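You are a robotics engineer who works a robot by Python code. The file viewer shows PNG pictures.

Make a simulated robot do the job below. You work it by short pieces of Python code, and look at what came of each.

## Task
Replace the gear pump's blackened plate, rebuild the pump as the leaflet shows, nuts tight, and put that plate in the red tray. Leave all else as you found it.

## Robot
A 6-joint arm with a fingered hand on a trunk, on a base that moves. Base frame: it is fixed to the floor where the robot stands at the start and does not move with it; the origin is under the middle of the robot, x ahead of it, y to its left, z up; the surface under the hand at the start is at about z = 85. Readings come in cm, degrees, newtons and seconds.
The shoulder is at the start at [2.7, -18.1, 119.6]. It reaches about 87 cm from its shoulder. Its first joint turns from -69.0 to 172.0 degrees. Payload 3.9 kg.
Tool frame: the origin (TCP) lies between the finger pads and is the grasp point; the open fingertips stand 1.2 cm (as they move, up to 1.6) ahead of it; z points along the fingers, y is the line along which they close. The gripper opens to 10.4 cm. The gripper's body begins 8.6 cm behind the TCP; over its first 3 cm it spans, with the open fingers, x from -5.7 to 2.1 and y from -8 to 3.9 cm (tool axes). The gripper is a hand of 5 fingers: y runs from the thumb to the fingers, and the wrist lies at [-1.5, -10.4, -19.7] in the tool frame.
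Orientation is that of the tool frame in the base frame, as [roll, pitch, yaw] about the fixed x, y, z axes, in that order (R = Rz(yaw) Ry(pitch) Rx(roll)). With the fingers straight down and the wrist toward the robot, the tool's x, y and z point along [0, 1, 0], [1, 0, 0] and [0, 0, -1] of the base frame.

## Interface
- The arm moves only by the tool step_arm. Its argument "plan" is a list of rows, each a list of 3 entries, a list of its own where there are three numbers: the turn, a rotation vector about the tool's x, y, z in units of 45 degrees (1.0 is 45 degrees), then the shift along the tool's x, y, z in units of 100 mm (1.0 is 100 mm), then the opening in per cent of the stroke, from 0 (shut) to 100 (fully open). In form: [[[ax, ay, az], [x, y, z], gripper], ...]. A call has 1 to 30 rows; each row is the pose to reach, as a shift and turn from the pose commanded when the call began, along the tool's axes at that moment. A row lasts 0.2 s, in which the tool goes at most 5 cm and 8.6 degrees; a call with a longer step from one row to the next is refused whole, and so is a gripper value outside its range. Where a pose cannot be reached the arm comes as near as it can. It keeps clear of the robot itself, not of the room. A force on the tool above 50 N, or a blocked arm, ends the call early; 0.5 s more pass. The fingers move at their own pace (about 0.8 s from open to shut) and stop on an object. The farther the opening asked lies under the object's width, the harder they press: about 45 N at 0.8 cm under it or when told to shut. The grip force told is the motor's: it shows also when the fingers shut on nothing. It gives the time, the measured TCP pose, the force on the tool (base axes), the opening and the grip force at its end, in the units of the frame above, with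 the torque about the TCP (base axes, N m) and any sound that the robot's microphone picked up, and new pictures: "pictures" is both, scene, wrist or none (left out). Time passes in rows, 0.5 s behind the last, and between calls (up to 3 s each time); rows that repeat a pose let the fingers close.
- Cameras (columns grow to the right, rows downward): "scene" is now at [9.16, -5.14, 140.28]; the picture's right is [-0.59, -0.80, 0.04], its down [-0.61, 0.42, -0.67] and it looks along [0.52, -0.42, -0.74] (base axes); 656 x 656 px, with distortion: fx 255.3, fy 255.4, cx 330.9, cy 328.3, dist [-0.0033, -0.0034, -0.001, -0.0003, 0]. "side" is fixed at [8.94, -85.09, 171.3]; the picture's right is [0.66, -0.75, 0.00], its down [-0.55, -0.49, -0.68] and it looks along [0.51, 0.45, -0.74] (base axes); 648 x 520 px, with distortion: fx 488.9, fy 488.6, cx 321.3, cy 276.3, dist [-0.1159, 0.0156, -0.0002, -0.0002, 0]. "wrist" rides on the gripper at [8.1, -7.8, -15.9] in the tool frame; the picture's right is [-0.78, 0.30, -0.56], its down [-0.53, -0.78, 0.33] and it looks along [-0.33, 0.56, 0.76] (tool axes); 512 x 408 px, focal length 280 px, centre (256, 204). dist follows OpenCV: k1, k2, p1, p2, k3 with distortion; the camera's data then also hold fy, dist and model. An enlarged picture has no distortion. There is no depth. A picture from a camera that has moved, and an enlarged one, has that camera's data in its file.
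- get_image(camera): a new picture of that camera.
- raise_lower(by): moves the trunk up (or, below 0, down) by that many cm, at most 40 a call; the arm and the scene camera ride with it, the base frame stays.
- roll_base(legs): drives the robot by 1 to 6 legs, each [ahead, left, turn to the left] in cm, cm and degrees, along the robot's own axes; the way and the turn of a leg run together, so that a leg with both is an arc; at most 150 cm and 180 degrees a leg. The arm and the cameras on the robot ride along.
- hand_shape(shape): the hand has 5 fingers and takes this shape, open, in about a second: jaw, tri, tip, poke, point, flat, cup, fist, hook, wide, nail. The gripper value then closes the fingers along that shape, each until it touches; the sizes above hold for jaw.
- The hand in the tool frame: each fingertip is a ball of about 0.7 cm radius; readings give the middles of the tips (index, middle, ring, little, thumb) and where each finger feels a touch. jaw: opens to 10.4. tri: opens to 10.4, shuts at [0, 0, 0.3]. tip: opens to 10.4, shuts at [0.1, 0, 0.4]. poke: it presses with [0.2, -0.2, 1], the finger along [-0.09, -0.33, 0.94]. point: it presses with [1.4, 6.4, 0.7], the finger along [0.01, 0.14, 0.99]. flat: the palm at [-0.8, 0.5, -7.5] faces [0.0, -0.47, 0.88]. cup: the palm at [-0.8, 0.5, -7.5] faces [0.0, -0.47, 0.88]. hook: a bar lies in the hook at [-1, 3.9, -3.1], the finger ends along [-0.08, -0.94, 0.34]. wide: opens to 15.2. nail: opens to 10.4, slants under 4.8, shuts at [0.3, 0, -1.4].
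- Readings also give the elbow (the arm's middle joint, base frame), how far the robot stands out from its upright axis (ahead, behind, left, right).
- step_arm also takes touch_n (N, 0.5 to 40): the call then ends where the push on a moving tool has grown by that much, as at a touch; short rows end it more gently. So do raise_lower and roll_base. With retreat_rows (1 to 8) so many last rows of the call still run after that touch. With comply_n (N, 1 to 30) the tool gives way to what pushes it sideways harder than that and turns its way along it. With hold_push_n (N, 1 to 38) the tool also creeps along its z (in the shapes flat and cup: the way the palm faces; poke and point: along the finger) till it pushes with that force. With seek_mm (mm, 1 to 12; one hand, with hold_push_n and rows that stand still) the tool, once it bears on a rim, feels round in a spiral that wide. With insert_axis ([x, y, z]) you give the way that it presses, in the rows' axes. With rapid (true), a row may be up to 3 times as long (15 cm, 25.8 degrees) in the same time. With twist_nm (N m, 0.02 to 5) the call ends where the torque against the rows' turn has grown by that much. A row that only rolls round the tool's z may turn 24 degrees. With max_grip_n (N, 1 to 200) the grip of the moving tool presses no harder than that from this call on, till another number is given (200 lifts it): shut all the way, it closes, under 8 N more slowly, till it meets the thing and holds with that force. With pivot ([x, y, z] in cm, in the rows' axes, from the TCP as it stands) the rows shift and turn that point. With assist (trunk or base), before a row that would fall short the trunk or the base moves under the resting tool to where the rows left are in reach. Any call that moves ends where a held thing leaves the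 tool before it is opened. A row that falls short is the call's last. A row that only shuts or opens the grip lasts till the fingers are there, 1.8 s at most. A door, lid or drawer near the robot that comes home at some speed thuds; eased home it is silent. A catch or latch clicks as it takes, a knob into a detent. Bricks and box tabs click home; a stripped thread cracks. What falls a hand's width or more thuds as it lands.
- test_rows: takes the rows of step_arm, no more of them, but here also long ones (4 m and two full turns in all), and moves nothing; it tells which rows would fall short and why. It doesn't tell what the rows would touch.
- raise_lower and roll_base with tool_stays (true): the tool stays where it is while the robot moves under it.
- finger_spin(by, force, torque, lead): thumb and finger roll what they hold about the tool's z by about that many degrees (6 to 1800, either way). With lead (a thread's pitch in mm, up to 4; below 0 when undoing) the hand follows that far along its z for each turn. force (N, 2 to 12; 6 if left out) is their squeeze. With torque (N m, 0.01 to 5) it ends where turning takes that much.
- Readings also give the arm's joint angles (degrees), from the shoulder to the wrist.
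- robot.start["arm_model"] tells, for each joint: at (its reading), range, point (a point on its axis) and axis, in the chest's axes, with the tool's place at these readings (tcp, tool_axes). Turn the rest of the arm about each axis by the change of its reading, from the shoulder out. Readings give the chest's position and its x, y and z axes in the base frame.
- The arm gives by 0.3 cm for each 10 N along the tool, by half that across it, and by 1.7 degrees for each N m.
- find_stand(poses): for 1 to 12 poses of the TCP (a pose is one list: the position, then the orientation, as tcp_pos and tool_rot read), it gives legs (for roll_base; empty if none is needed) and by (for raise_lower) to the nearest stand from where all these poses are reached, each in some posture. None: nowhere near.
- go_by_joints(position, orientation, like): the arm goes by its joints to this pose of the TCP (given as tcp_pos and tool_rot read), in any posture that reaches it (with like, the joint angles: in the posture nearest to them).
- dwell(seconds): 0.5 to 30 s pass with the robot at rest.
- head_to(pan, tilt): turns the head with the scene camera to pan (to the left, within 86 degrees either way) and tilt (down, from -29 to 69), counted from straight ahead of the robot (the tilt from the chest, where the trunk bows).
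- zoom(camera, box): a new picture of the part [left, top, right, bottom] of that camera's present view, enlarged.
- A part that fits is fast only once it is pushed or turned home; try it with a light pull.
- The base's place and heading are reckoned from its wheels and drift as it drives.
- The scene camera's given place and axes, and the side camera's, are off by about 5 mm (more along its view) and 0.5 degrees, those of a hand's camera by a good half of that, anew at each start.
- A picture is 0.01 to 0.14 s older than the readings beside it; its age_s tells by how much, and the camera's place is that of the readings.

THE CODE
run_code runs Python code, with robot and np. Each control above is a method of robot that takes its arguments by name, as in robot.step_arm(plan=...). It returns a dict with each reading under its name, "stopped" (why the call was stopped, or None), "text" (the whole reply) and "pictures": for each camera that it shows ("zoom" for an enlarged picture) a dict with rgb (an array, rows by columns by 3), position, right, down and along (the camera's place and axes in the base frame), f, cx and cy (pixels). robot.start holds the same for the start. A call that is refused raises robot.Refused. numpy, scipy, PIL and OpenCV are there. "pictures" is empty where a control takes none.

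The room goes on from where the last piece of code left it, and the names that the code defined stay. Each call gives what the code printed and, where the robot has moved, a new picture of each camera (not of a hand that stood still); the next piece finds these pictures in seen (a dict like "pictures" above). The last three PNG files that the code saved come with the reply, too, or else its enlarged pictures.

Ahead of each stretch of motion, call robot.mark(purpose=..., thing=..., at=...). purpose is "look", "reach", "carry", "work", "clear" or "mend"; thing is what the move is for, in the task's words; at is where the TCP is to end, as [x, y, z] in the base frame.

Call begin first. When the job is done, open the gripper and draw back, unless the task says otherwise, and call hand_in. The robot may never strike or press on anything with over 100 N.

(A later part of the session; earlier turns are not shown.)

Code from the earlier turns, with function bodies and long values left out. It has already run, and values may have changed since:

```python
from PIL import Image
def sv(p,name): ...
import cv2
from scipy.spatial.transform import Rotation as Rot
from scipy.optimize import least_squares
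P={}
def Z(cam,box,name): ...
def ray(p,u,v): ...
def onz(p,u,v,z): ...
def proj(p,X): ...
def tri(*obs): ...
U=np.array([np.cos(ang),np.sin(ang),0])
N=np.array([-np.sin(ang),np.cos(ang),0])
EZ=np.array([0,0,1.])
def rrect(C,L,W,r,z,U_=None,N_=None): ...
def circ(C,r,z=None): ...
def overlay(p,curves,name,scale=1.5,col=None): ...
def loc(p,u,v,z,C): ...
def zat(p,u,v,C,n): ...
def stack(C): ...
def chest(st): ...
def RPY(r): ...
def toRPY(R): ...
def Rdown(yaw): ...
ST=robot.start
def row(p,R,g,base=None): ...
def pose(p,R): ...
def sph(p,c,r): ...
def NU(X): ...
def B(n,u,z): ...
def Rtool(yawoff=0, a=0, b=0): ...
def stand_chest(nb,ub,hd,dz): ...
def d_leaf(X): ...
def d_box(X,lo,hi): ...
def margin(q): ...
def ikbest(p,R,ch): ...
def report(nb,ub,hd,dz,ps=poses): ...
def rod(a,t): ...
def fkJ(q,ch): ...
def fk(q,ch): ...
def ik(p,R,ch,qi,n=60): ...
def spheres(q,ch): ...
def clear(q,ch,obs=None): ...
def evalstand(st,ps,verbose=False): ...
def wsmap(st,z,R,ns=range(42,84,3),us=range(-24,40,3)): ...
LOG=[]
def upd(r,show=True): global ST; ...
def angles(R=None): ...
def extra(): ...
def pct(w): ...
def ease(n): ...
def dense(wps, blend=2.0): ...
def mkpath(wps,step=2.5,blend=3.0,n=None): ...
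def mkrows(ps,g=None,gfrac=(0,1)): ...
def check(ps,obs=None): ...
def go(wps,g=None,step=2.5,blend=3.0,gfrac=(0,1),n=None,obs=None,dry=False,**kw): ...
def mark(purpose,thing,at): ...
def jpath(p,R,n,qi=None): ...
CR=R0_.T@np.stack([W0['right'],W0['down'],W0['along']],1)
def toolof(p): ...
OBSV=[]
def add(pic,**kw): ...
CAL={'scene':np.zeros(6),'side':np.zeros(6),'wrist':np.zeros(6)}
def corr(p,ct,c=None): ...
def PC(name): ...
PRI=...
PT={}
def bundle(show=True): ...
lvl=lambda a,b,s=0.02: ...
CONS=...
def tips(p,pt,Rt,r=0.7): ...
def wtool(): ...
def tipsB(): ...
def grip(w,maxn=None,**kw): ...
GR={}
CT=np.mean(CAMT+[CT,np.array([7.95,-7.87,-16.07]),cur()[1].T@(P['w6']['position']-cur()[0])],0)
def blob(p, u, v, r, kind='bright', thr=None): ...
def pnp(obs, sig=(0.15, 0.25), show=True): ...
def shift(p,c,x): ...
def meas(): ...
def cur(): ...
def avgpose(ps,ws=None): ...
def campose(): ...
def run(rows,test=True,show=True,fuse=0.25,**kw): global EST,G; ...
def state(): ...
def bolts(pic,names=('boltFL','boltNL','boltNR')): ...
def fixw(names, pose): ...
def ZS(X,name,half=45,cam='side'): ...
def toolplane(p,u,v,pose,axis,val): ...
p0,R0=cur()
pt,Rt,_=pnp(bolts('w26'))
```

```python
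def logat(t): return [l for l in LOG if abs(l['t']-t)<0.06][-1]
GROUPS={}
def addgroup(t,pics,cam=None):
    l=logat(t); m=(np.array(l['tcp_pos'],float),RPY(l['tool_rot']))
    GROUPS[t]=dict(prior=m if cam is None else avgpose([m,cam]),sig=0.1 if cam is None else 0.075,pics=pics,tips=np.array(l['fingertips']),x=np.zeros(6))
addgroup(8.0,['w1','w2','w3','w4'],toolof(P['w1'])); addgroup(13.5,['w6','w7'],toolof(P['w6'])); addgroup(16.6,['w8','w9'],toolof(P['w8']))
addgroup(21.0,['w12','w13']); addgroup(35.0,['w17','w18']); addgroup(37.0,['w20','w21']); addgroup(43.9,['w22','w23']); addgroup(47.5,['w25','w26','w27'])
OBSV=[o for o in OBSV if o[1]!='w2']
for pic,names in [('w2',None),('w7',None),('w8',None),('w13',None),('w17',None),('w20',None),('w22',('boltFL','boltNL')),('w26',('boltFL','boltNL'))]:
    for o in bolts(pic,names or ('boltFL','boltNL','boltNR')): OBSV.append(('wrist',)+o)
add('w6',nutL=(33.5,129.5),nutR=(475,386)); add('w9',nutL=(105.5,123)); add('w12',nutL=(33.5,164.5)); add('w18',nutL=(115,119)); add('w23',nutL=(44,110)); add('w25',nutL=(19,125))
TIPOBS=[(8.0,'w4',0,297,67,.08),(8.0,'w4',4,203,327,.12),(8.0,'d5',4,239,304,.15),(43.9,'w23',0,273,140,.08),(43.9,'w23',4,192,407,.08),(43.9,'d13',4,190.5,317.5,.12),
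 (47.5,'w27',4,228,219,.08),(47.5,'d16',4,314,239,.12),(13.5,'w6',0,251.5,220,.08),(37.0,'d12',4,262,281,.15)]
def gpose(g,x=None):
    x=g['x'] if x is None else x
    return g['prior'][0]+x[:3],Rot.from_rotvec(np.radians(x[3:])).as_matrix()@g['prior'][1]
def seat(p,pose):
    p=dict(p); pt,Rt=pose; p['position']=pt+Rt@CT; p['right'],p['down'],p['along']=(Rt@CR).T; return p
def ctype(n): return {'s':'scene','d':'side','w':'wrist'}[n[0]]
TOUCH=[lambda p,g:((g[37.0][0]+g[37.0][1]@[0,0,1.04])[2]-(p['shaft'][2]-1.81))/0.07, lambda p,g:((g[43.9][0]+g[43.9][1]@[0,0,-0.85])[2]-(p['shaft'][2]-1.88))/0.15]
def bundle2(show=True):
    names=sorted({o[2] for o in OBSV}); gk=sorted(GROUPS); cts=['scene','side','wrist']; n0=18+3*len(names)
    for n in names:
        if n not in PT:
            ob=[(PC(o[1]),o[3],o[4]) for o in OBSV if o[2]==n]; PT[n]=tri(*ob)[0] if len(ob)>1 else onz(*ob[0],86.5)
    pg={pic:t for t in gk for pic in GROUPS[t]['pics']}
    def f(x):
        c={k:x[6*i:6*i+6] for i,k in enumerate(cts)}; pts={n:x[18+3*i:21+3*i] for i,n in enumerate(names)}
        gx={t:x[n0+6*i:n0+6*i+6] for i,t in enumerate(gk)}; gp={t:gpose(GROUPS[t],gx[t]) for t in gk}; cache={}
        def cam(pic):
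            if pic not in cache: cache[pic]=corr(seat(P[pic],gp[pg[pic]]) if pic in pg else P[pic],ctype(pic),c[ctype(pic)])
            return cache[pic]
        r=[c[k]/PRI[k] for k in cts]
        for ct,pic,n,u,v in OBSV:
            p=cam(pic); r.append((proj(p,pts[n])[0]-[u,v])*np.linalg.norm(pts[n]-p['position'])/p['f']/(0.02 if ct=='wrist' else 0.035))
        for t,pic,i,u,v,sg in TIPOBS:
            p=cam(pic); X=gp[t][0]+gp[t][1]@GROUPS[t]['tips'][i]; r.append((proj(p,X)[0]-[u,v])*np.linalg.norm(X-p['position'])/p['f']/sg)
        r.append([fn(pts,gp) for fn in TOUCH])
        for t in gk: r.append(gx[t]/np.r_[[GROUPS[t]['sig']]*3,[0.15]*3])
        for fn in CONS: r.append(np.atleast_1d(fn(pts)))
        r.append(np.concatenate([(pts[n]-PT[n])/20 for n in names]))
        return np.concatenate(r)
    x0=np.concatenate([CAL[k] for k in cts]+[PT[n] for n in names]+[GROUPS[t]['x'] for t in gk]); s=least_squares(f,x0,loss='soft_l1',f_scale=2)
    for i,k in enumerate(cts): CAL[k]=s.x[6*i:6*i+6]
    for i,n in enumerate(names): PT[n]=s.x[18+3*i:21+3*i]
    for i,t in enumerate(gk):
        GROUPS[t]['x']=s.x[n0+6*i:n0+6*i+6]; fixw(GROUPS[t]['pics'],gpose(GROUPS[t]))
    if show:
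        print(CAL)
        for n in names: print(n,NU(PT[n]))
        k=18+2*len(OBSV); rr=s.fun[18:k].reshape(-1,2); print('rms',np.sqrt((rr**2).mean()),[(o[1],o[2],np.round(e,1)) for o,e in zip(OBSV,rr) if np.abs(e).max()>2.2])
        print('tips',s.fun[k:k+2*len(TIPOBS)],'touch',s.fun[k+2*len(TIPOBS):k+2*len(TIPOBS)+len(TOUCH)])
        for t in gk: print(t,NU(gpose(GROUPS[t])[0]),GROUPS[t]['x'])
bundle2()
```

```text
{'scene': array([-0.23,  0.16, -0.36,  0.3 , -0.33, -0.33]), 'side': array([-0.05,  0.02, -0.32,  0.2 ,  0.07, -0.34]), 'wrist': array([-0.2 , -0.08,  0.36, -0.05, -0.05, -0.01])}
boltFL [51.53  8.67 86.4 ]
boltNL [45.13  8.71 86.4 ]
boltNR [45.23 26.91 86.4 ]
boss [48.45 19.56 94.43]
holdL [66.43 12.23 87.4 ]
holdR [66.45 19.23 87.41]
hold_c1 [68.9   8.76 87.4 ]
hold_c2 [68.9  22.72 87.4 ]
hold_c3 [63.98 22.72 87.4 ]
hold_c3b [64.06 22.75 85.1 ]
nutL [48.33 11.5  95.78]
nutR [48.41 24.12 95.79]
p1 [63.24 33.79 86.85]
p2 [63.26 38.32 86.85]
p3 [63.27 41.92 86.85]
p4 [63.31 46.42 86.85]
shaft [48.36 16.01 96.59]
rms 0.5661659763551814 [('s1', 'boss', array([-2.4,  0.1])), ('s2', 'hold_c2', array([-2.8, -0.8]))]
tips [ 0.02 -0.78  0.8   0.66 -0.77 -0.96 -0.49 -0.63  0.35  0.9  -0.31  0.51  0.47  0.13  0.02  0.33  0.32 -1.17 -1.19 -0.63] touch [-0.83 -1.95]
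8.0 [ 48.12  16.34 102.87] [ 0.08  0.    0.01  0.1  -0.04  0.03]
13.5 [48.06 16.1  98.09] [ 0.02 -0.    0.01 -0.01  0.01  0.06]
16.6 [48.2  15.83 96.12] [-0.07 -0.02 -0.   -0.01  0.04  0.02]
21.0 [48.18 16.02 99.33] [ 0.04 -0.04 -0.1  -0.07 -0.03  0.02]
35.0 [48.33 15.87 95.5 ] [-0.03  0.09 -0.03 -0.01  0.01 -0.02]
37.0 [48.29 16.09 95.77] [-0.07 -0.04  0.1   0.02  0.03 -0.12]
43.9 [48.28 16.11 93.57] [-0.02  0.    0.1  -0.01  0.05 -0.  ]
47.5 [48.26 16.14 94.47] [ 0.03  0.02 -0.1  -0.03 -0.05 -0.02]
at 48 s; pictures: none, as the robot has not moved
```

```python
ZT=85.1; Y0=0.3
EST=gpose(GROUPS[47.5])
def tcp_for(X,R,off): return np.array(X)-R@np.array(off,float)
R=Rtool(0,-5); axis=B(48.38,16.02,0)
hi=tcp_for(axis+[0,0,95.6],R,[0.27,0,-1.45]); lo=tcp_for(axis+[0,0,94.35],R,[0.27,0,-1.45])
print(NU(hi),NU(lo)); mark('mend','grip the black ring anew, lower',lo)
p0,R0=cur(); G=pct(0.9)
run([row(p0,Rtool(0,-1),pct(2.5)),row((p0+hi)/2,Rtool(0,-3),pct(3.4)),row(hi,R,pct(3.4))]); extra()
go([(lo,R)],n=9,touch_n=2.5); extra()
Z('wrist',[70,180,340,395],'w28'); Z('wrist',[200,180,340,292],'w29')
pt,Rt,_=pnp(bolts('w28',('boltFL','boltNL'))); fixw(['w28','w29'],(pt,Rt)); print(tipsB()[[0,4]])
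ZS(B(48.3,16,95),'d17',26)
for nm in ('w29','d17'):
    p=PC(nm); overlay(p,tips(p,pt,Rt)+[circ(PT['shaft'],0.45),circ(PT['shaft'],1.4,94.78),circ(PT['shaft'],1.4,94.03)],'o_'+nm+'.png',1.6)
```

```text
[48.38 16.16 94.13] [48.38 16.16 92.88]
t 48.7 stop: None | F(NUz) [-0.41  0.01 -0.6 ] T [-0.01 -0.02  0.01] w 3.38 gf 0.1 q [2.3, 12.5, 0.0, 124.6, 5.1, -89.3, 22.0]
   meas avg [48.39 16.27 94.04] [-0.11 -5.    0.03] EST [48.38 16.19 94.11] [-0.03 -5.    0.01]
shape: nail | fingertips: [[0.19, 2.38, -1.32], [-0.87, -0.26, -4.74], [-2.48, -0.72, -5.51], [-3.68, -0.77, -6.01], [0.23, -2.55, -1.48]] | joints allow a turn about the tool's z of: [80.0, -110.0]
check: margin 20.2 max dq 0.8 {'leaf': (12.4, 'hand'), 'pump': (6.3, 'hand'), 'table': (15.2, 'fore'), 'col': (2.4, 'upper')} q end [  2.  12.   0. 122.   5. -87.  22.]
t 50.8 stop: stopped in row 8: the force on the tool changed by as much as was asked; the commanded pose now lies on the row's line, as far along as the tool got | F(NUz) [-0.82  0.01  1.9 ] T [ 0.02 -0.03  0.02] w 3.39 gf 0.2 q [1.6, 11.9, 0.0, 123.9, 4.5, -87.9, 21.6]
   meas avg [48.31 16.12 93.31] [-0.07 -4.97 -0.02] EST [48.31 16.12 93.31] [-0.07 -4.97 -0.02]
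shape: nail | fingertips: [[0.19, 2.38, -1.32], [-0.87, -0.26, -4.74], [-2.48, -0.72, -5.51], [-3.68, -0.77, -6.01], [0.23, -2.55, -1.48]] | touch: [[0.53, 1.95, -0.76], -, -, -, [-0.13, -2.43, -0.7]] | joints allow a turn about the tool's z of: [80.0, -110.0] | stopped in row 8: the force on the tool changed by as much as was asked; the commanded pose now lies on the row's line, as far along as the tool got
pnp [48.34 16.08 93.28] [-0.07 -4.98 -0.03] by cam [48.38 16.17 93.25] read [48.31 16.12 93.31] res [-0. -0. -0.  0.]
[[50.69 16.05 94.64]
 [45.76 16.02 94.8 ]]
at 51 s; pictures: scene, wrist, side, d17.png, o_w29.png, o_d17.png
```

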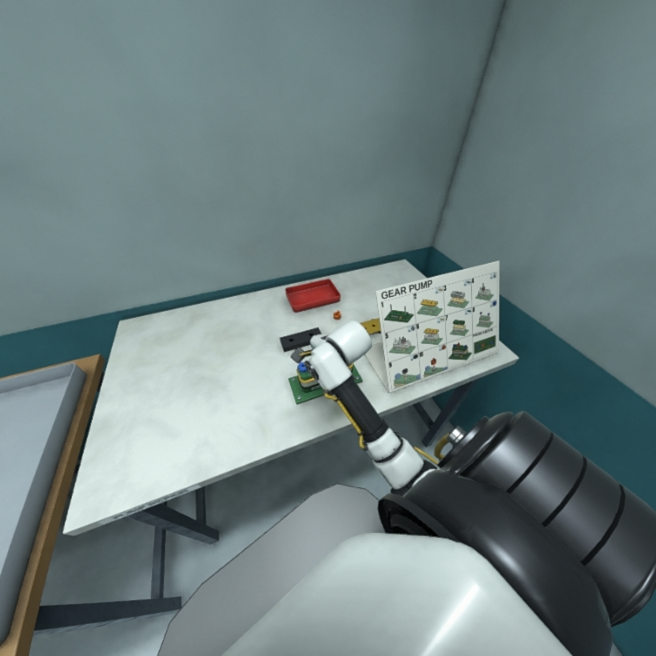

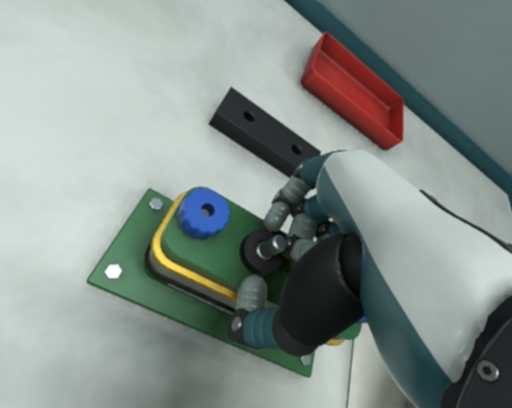

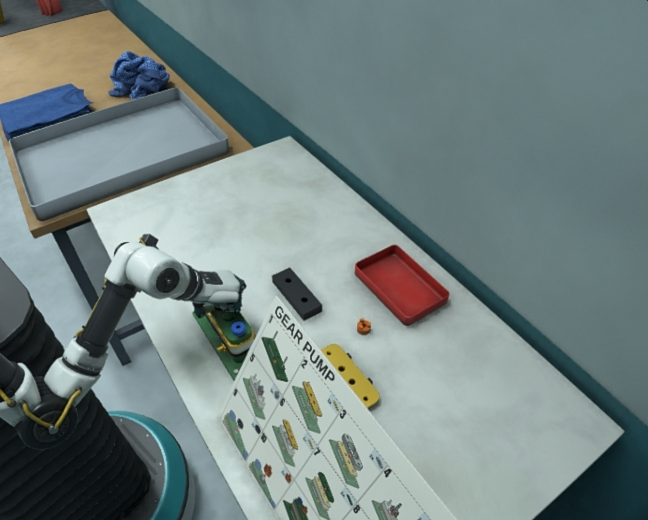

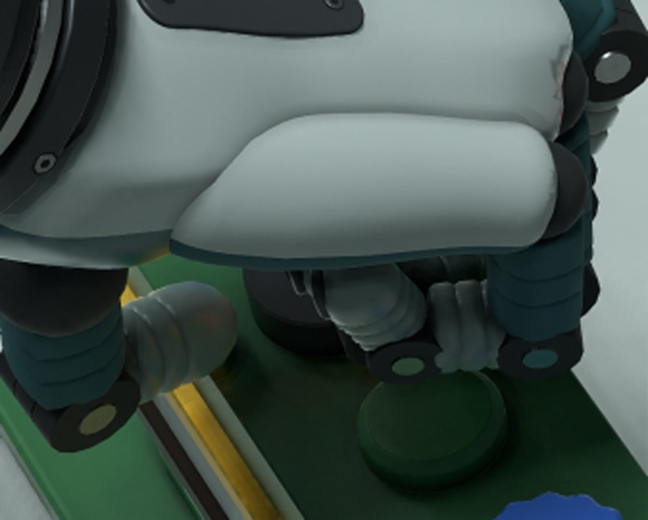

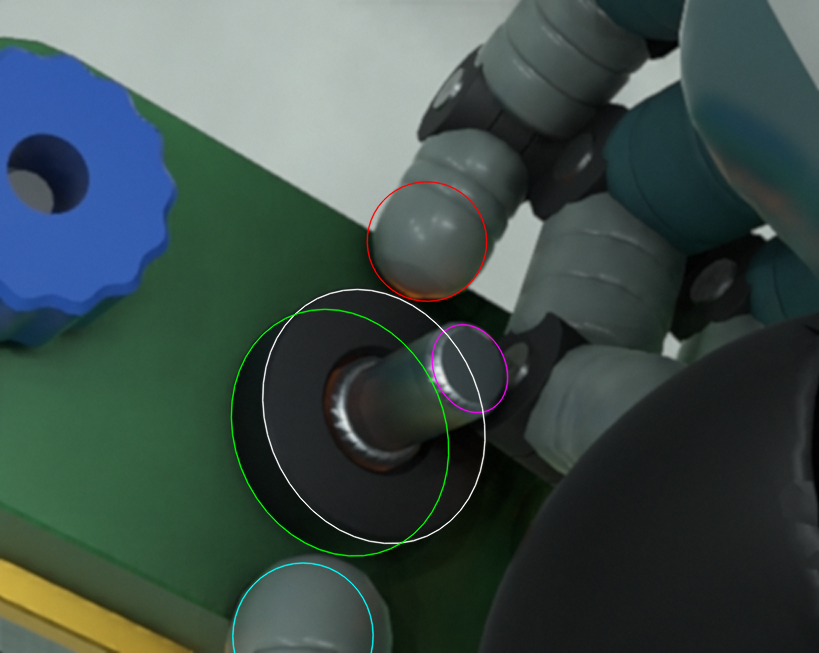

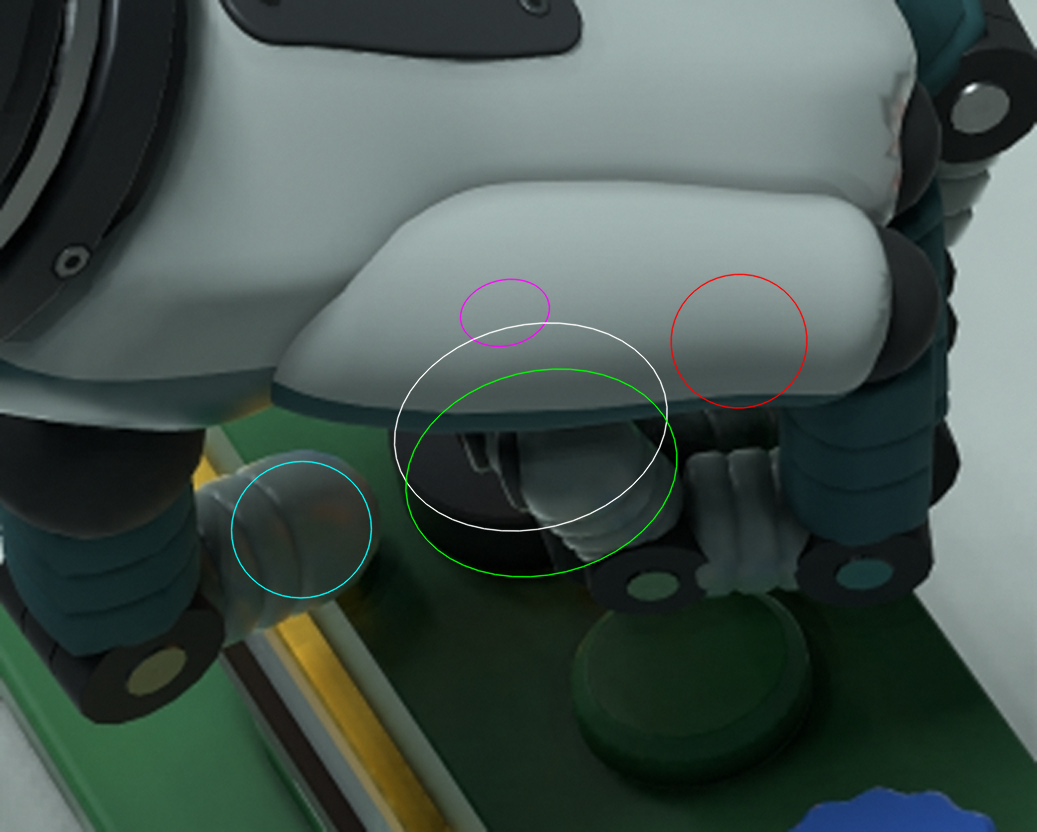

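```python
EST=avgpose([(pt,Rt),EST])
p0,R0=cur(); mark('work','pinch the black ring',p0)
p1=p0+0.08*N
run([row(p1,R0,0)]*4,max_grip_n=16,hold_push_n=3); extra()
Z('wrist',[200,180,340,292],'w30')
p0,R0=cur(); mark('work','lift the black ring off the shaft',p0+[0,0,3.6])
go([(p0+[0,0,0.45],R0)],n=3); extra()
Z('wrist',[200,180,340,292],'w31'); ZS(B(48.3,16,95),'d18',26)
```

```text
t 52.8 stop: None | F(NUz) [-0.01  1.14  3.1 ] T [ 0.02 -0.01  0.03] w 2.28 gf 16.2 q [1.6, 12.1, 0.0, 123.8, 4.6, -87.7, 21.7]
   meas avg [48.39 16.09 93.19] [-0.09 -5.02  0.16] EST [48.39 16.09 93.19] [-0.09 -5.02  0.16]
mean force: [0.16, -0.99, 3.43] | shape: nail | fingertips: [[0.29, 1.79, -1.39], [-0.86, -0.24, -5.87], [-2.45, -0.61, -6.55], [-3.6, -0.63, -7.02], [0.2, -2.0, -1.43]] | touch: [[0.17, 1.43, -1.02], -, -, -, [0.07, -1.44, -1.1]] | joints allow a turn about the tool's z of: [80.0, -110.0]
check: margin 20.7 max dq 0.9 {'leaf': (12.6, 'hand'), 'pump': (6.7, 'hand'), 'table': (15.4, 'fore'), 'col': (2.3, 'upper')} q end [  2.  12.   0. 123.   5. -88.  22.]
t 53.6 stop: None | F(NUz) [-0.42  2.7   0.8 ] T [ 0.03 -0.1  -0.01] w 1.64 gf 16.1 q [2.1, 12.3, 0.0, 124.2, 4.9, -88.8, 21.9]
   meas avg [48.4  16.26 93.69] [-0.17 -4.98 -0.12] EST [48.39 16.14 93.65] [-0.11 -5.01  0.09]
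shape: nail | fingertips: [[0.33, 1.41, -1.53], [-0.9, -0.25, -5.9], [-2.48, -0.36, -6.59], [-3.6, -0.63, -7.02], [0.3, -1.57, -1.42]] | touch: [[0.39, 1.3, -1.3], -, -, -, [0.46, -1.3, -0.78]] | joints allow a turn about the tool's z of: [80.0, -110.0]
at 54 s; pictures: scene, wrist, side, w30.png, w31.png, d18.png
```

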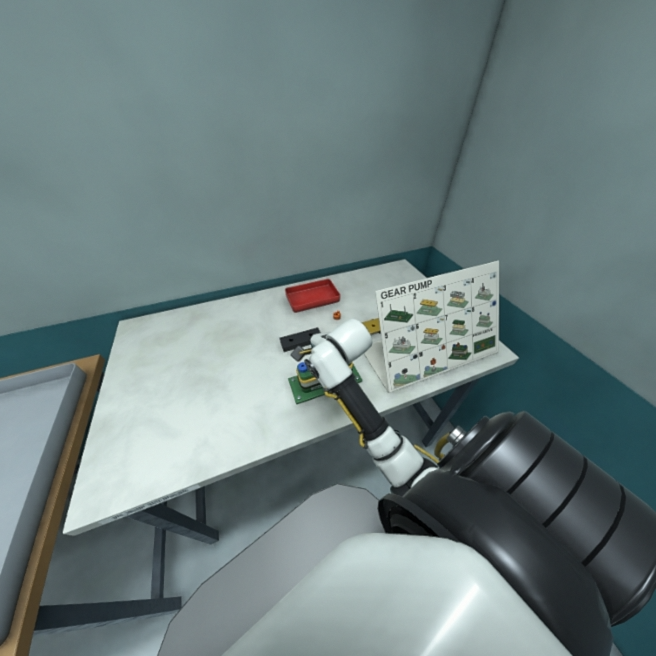

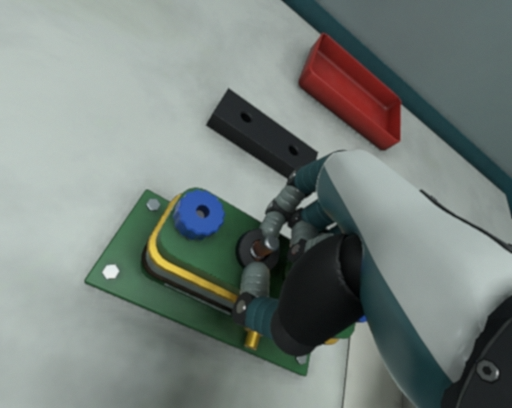

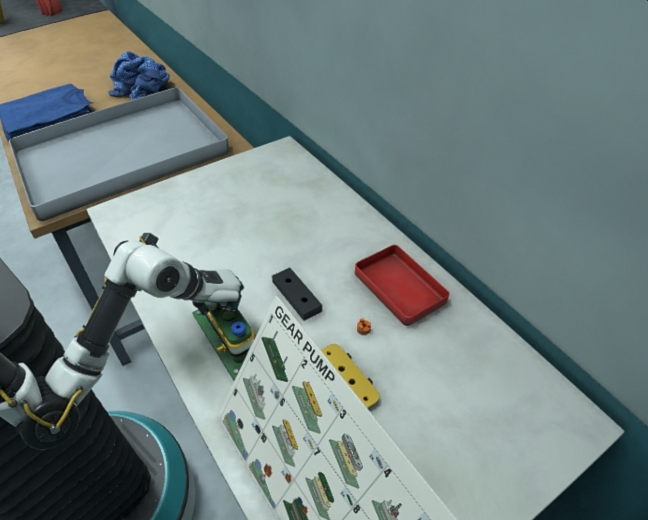

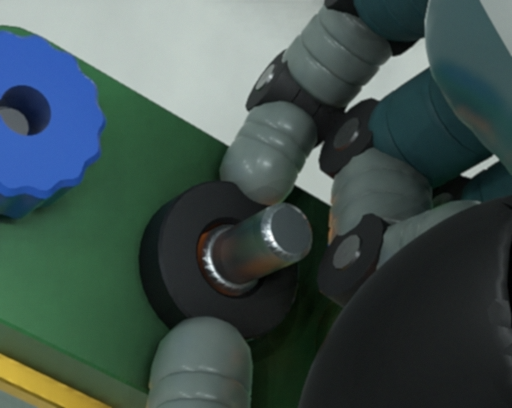

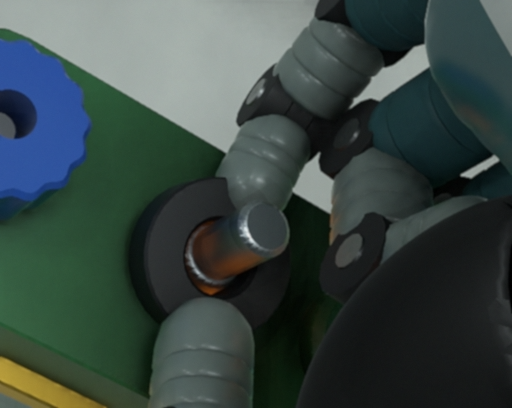

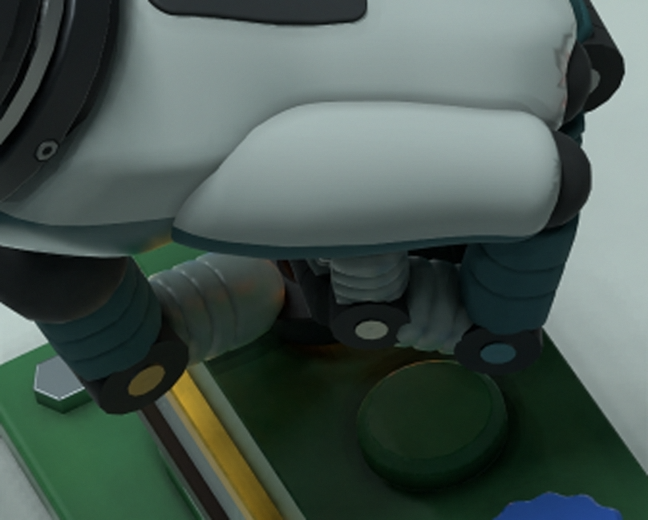

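```python
p0,R0=cur()
go([(p0+[0,0,0.9],R0)],n=4,max_grip_n=6); extra()
Z('wrist',[200,180,340,292],'w32'); ZS(B(48.3,16,95.5),'d19',26)
```

```text
check: margin 19.5 max dq 0.6 {'leaf': (12.6, 'hand'), 'pump': (7.2, 'hand'), 'table': (15.4, 'fore'), 'col': (2.3, 'upper')} q end [  3.  12.   0. 124.   5. -90.  22.]
t 54.9 stop: None | F(NUz) [ 0.5   1.11 -0.3 ] T [-0.   -0.01  0.01] w 1.37 gf 2.9 q [2.8, 12.6, 0.0, 125.3, 5.3, -90.5, 22.1]
   meas avg [48.45 16.17 94.61] [-0.07 -4.99 -0.04] EST [48.41 16.15 94.56] [-0.1  -5.    0.06]
shape: nail | fingertips: [[0.26, 1.47, -1.29], [-0.81, -0.31, -5.74], [-2.53, -0.56, -6.43], [-3.69, -0.54, -7.01], [0.19, -1.59, -1.32]] | touch: [[0.28, 1.38, -1.16], -, -, -, [0.38, -1.44, -0.68]] | joints allow a turn about the tool's z of: [80.0, -110.0]
at 55 s; pictures: scene, wrist, side, w32.png, d19.png
```

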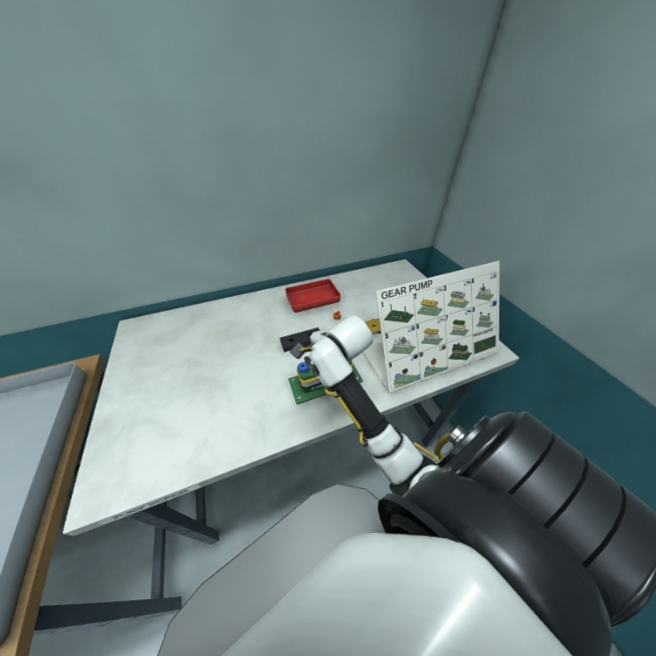

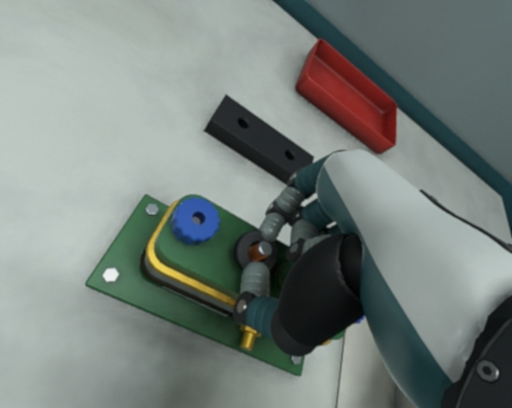

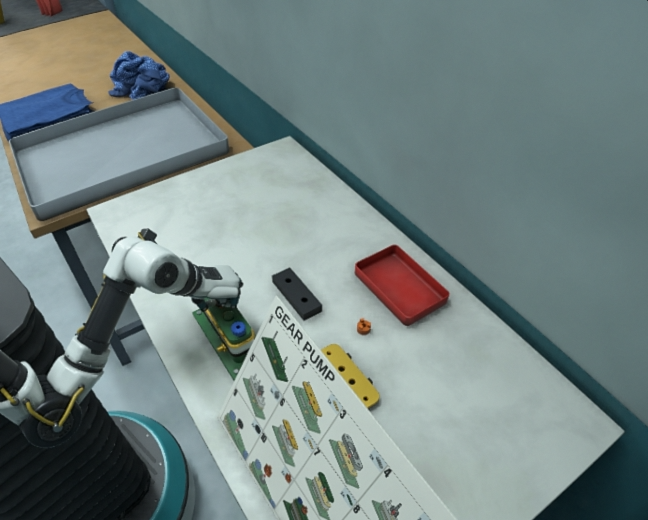

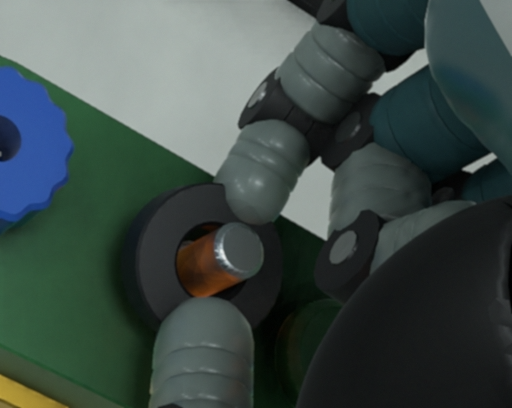

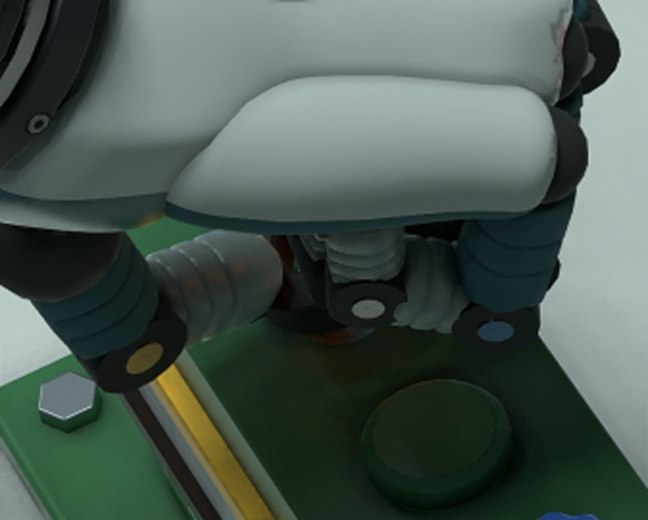

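```python
p0,R0=cur()
go([(p0+[0,0,2.5],R0)],n=5); extra()
Z('wrist',[200,180,340,292],'w33'); ZS(B(48.3,16,96.5),'d20',26)
```

```text
check: margin 17.2 max dq 1.5 {'leaf': (12.8, 'hand'), 'pump': (8.2, 'hand'), 'table': (15.7, 'fore'), 'col': (2.5, 'upper')} q end [  6.  13.   0. 127.   6. -95.  22.]
t 56.3 stop: stopped in row 5: the held thing left the tool; the commanded pose is now the measured one | F(NUz) [-0.37  0.93  4.5 ] T [-0.02  0.01 -0.02] w 0.5 gf 4.9 q [4.8, 13.3, 0.0, 126.9, 6.1, -93.9, 22.4]
   meas avg [48.5  16.06 96.43] [-0.13 -5.04  0.08] EST [48.5  16.06 96.43] [-0.13 -5.04  0.08]
shape: nail | fingertips: [[0.39, 0.6, -1.6], [-0.85, -0.29, -5.78], [-2.46, -0.36, -6.48], [-3.69, -0.54, -7.01], [0.29, -0.86, -1.81]] | touch: [[0.18, 0.0, -1.06], -, -, -, [0.01, -0.3, -1.24]] | joints allow a turn about the tool's z of: [70.0, -110.0] | stopped in row 5: the held thing left the tool; the commanded pose is now the measured one
at 56 s; pictures: scene, wrist, side, w33.png, d20.png
```

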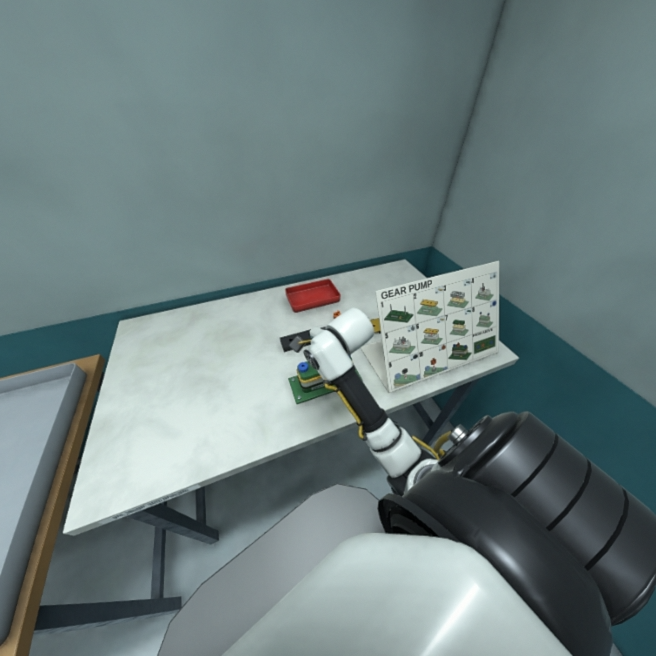

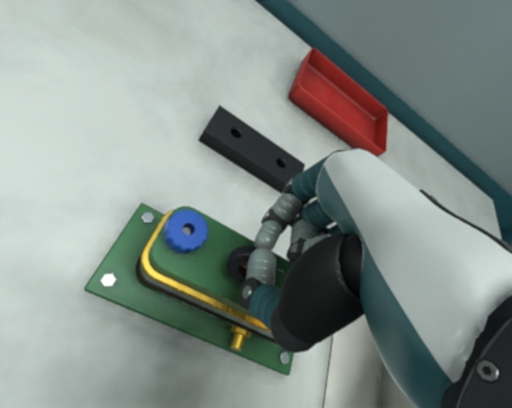

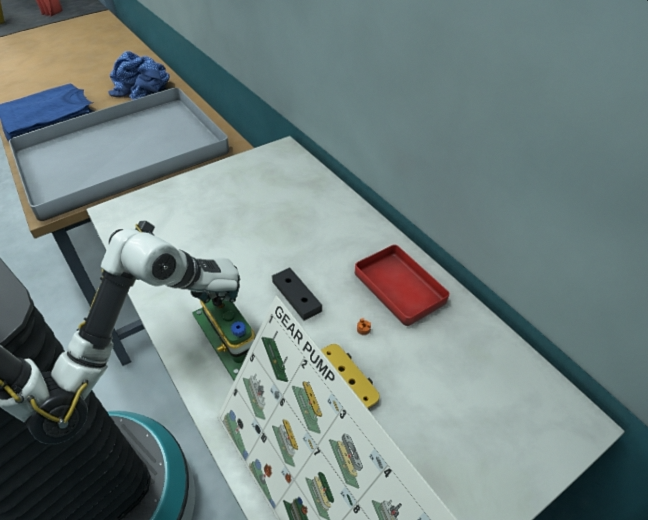

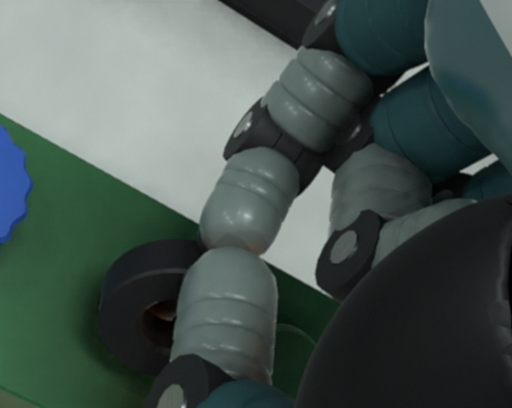

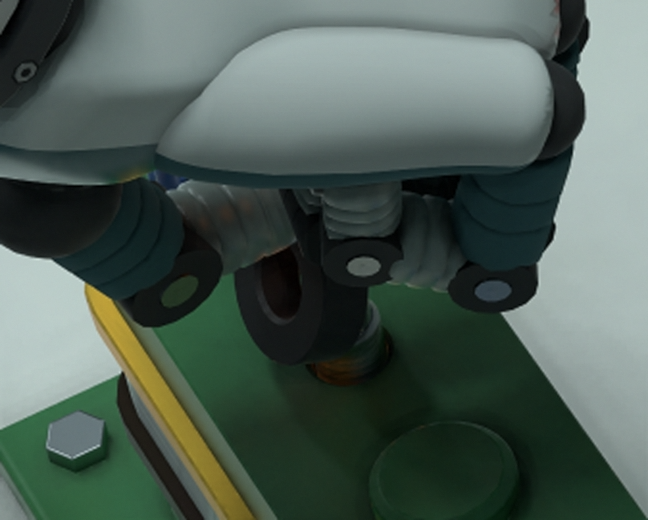

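```python
Z('wrist',[70,180,340,395],'w34'); Z('wrist',[215,220,295,300],'w35')
pt,Rt,_=pnp(bolts('w34')); fixw(['w33','w34','w35'],(pt,Rt))
ZS(B(47.8,16,96),'d21',16); ZS(B(47.8,16,96),'s4',24,'scene')
def bright(nm,g=0.55,scale=1.5):
    im=(255*(P[nm]['rgb']/255.)**g).astype(np.uint8); Image.fromarray(cv2.resize(im,None,fx=scale,fy=scale,interpolation=cv2.INTER_CUBIC)).save('b_'+nm+'.png')
bright('w35',scale=2); bright('d21'); bright('s4',scale=1)
print(tipsB())
```

```text
pnp [48.46 16.14 96.47] [-0.05 -4.98  0.16] by cam [48.46 16.   96.38] read [48.5  16.06 96.43] res [ 0. -0. -0.  0.  0. -0.]
[[ 49.1   15.82  98.06]
 [ 48.2   17.42 102.11]
 [ 48.13  19.08 102.67]
 [ 47.94  20.35 103.09]
 [ 47.64  15.93  98.26]]
at 56 s; pictures: b_w35.png, b_d21.png, b_s4.png
```

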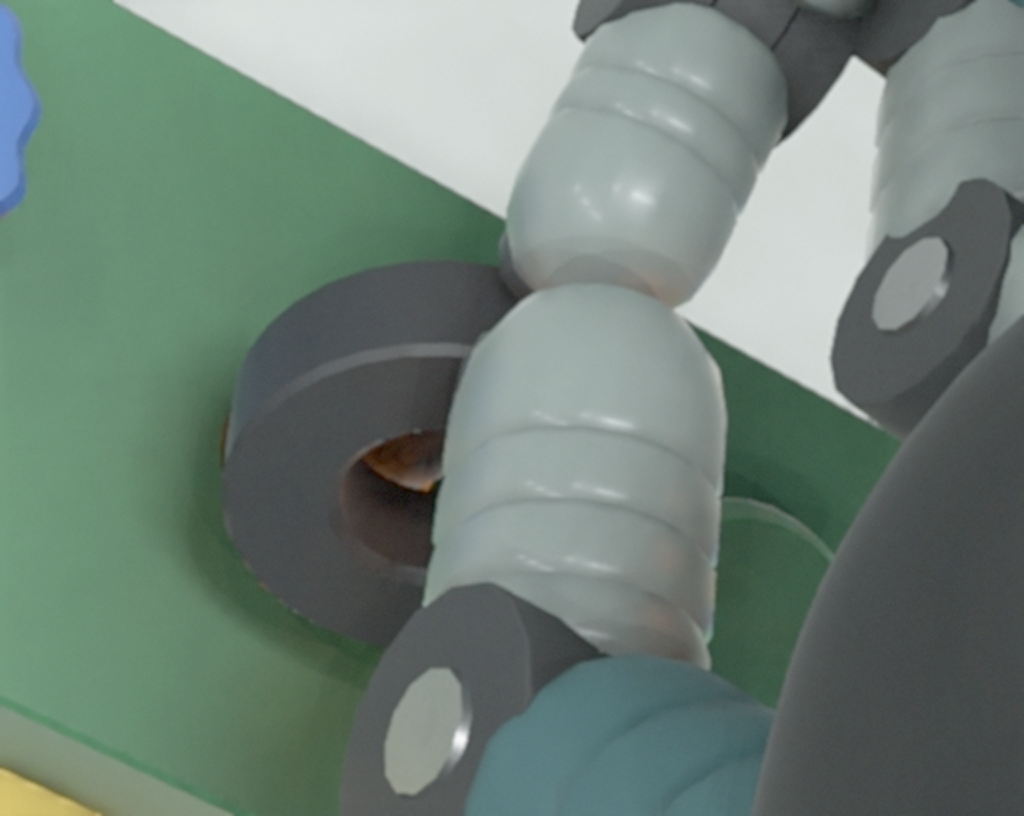

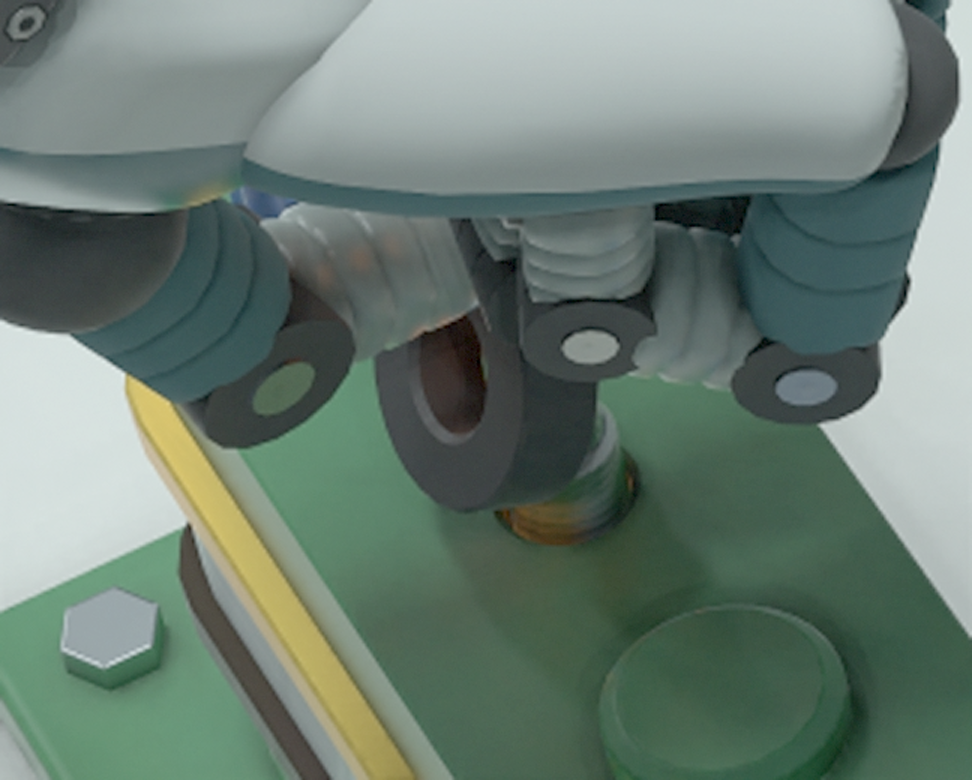

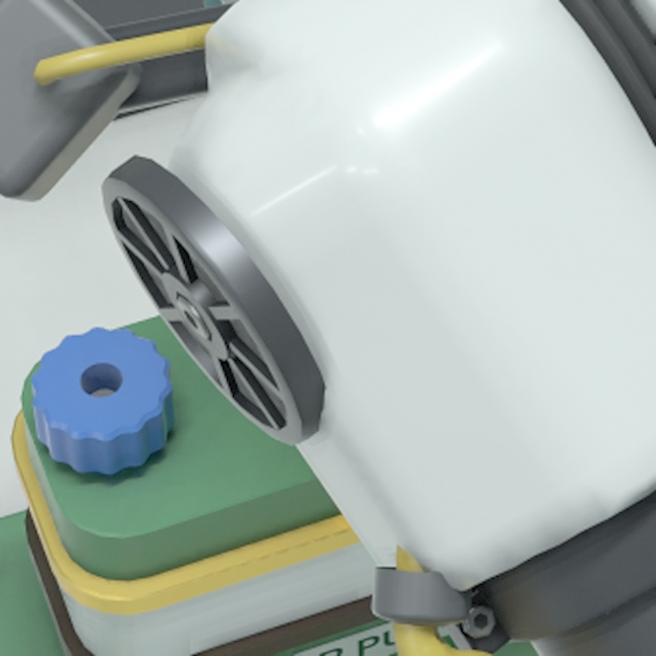

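```python
def axisv(a,b): # tilt angles (deg): toward N, toward U
    v=np.tan(np.radians(0))*EZ; R=Rot.from_rotvec(np.cross(EZ,N)*np.radians(a)+np.cross(EZ,U)*np.radians(b)).as_matrix(); return R
def circ3(c,R,r,h=0,n=181):
    t=np.linspace(0,2*np.pi,n); return c+(R@np.stack([r*np.cos(t),r*np.sin(t),h+0*t])).T
def dpoly(Q,pts):
    pts=np.array(pts,float); A=Q[:-1][None]; Bv=(Q[1:]-Q[:-1])[None]; w=pts[:,None]-A
    t=np.clip((w*Bv).sum(2)/np.maximum((Bv*Bv).sum(2),1e-9),0,1); return np.linalg.norm(w-t[...,None]*Bv,axis=2).min(1)
def fitcirc(sets,c0,ab0=(0,0),prior=None):
    # sets: (pic, radius, height along axis, pixel list)
    def f(x):
        R=axisv(x[3],x[4]); r=[]
        for pic,rad,h,pts in sets:
            p=PC(pic); r.append(dpoly(proj(p,circ3(x[:3],R,rad,h)),pts)*np.linalg.norm(x[:3]-p['position'])/p['f']/0.03)
        if prior: r.append(prior(x))
        return np.concatenate(r)
    s=least_squares(f,np.r_[c0,ab0],x_scale=[1,1,1,20,20]); print('centre',NU(s.x[:3]),'tilt N,U',s.x[3:],'rms',0.03*np.sqrt((s.fun**2).mean())); return s.x[:3],axisv(*s.x[3:])
A2=lambda l,k:np.array(l,float)/k
sets=[('w35',1.4,-0.03,A2([(470,345),(400,345),(330,367),(270,405),(226,470),(235,540),(290,610),(380,643)],2)),('w35',1.4,-0.77,A2([(500,268),(430,260),(330,285),(255,345)],2)),
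 ('d21',1.4,-0.03,A2([(378,360),(390,430),(425,490),(470,511),(505,480),(520,420),(522,360)],1.5)),('d21',1.4,-0.77,A2([(597,400),(585,465),(550,500)],1.5))]
c,Rr=fitcirc(sets,B(47.5,16,96.5),(-60,0)); print('axis',NU(Rr[:,2]))
for nm in ('w35','d21'):
    p=PC(nm); overlay(p,[circ3(c,Rr,1.4,-0.03),circ3(c,Rr,1.4,-0.77),circ3(c,Rr,0.66,0),circ3(c,Rr,0.66,-0.8),circ(PT['shaft'],0.45),circ(PT['shaft'],0.6,94.8)],'o_'+nm+'.png',1.6)
for r_,h in [(1.4,0),(1.4,-0.8),(0.66,0),(0.66,-0.8)]:
    q=NU(circ3(c,Rr,r_,h)); print(r_,h,'top',q[q[:,2].argmax()],'bottom',q[q[:,2].argmin()])
```

```text
centre [47.44 16.04 96.52] tilt N,U [-64.48   2.32] rms 0.027080990503636396
axis [-0.9   0.03  0.43]
1.4 0 top [48.04 16.   97.79] bottom [46.84 16.08 95.26]
1.4 -0.8 top [48.76 15.97 97.44] bottom [47.56 16.05 94.92]
0.66 0 top [47.73 16.02 97.12] bottom [47.16 16.06 95.93]
0.66 -0.8 top [48.45 15.99 96.77] bottom [47.88 16.03 95.58]
at 56 s; pictures: o_w35.png, o_d21.png
```

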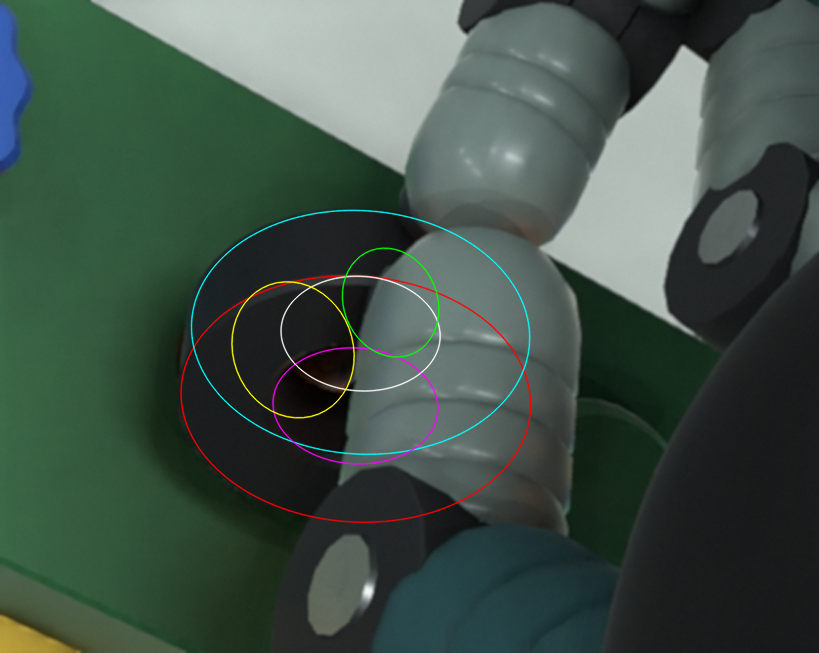

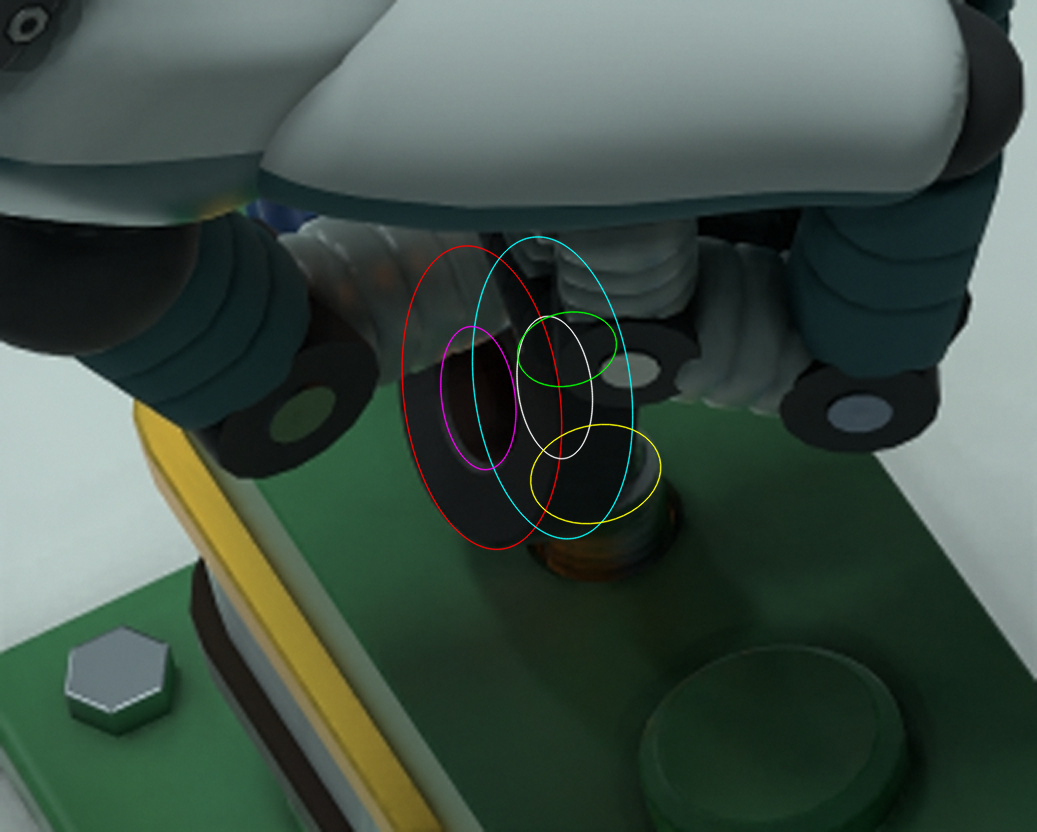

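```python
EST=avgpose([(pt,Rt),EST])
p0,R0=cur(); mark('mend','roll the black ring back onto the shaft',p0+1.4*N)
go([(p0+0.7*N+[0,0,0.05],R0)],n=6); extra()
def look_ring(k):
    Z('wrist',[205,210,305,300],'w%d'%k); ZS(B(48.2,16,96),'d%d'%k,16); bright('w%d'%k,scale=1.5); bright('d%d'%k,scale=1.2)
look_ring(36)
```

```text
check: margin 18.1 max dq 1.0 {'leaf': (12.9, 'hand'), 'pump': (9.8, 'hand'), 'table': (15.8, 'fore'), 'col': (2.6, 'upper')} q end [  6.  13.   0. 125.   6. -93.  22.]
t 58.1 stop: None | F(NUz) [ 0.8  -0.11  2.9 ] T [ 0.01 -0.01 -0.01] w 0.0 gf 6.1 q [6.0, 13.4, 0.0, 125.7, 6.3, -93.9, 22.3]
   meas avg [49.21 16.17 96.57] [-0.14 -5.02  0.05] EST [49.18 16.1  96.5 ] [-0.09 -5.01  0.12]
shape: nail | fingertips: [[0.36, 0.55, -1.35], [-0.85, -0.29, -5.78], [-2.51, -0.41, -6.51], [-3.69, -0.54, -7.01], [0.3, -0.6, -1.66]] | joints allow a turn about the tool's z of: [70.0, -110.0]
at 58 s; pictures: scene, wrist, side, d36.png, b_w36.png, b_d36.png
```

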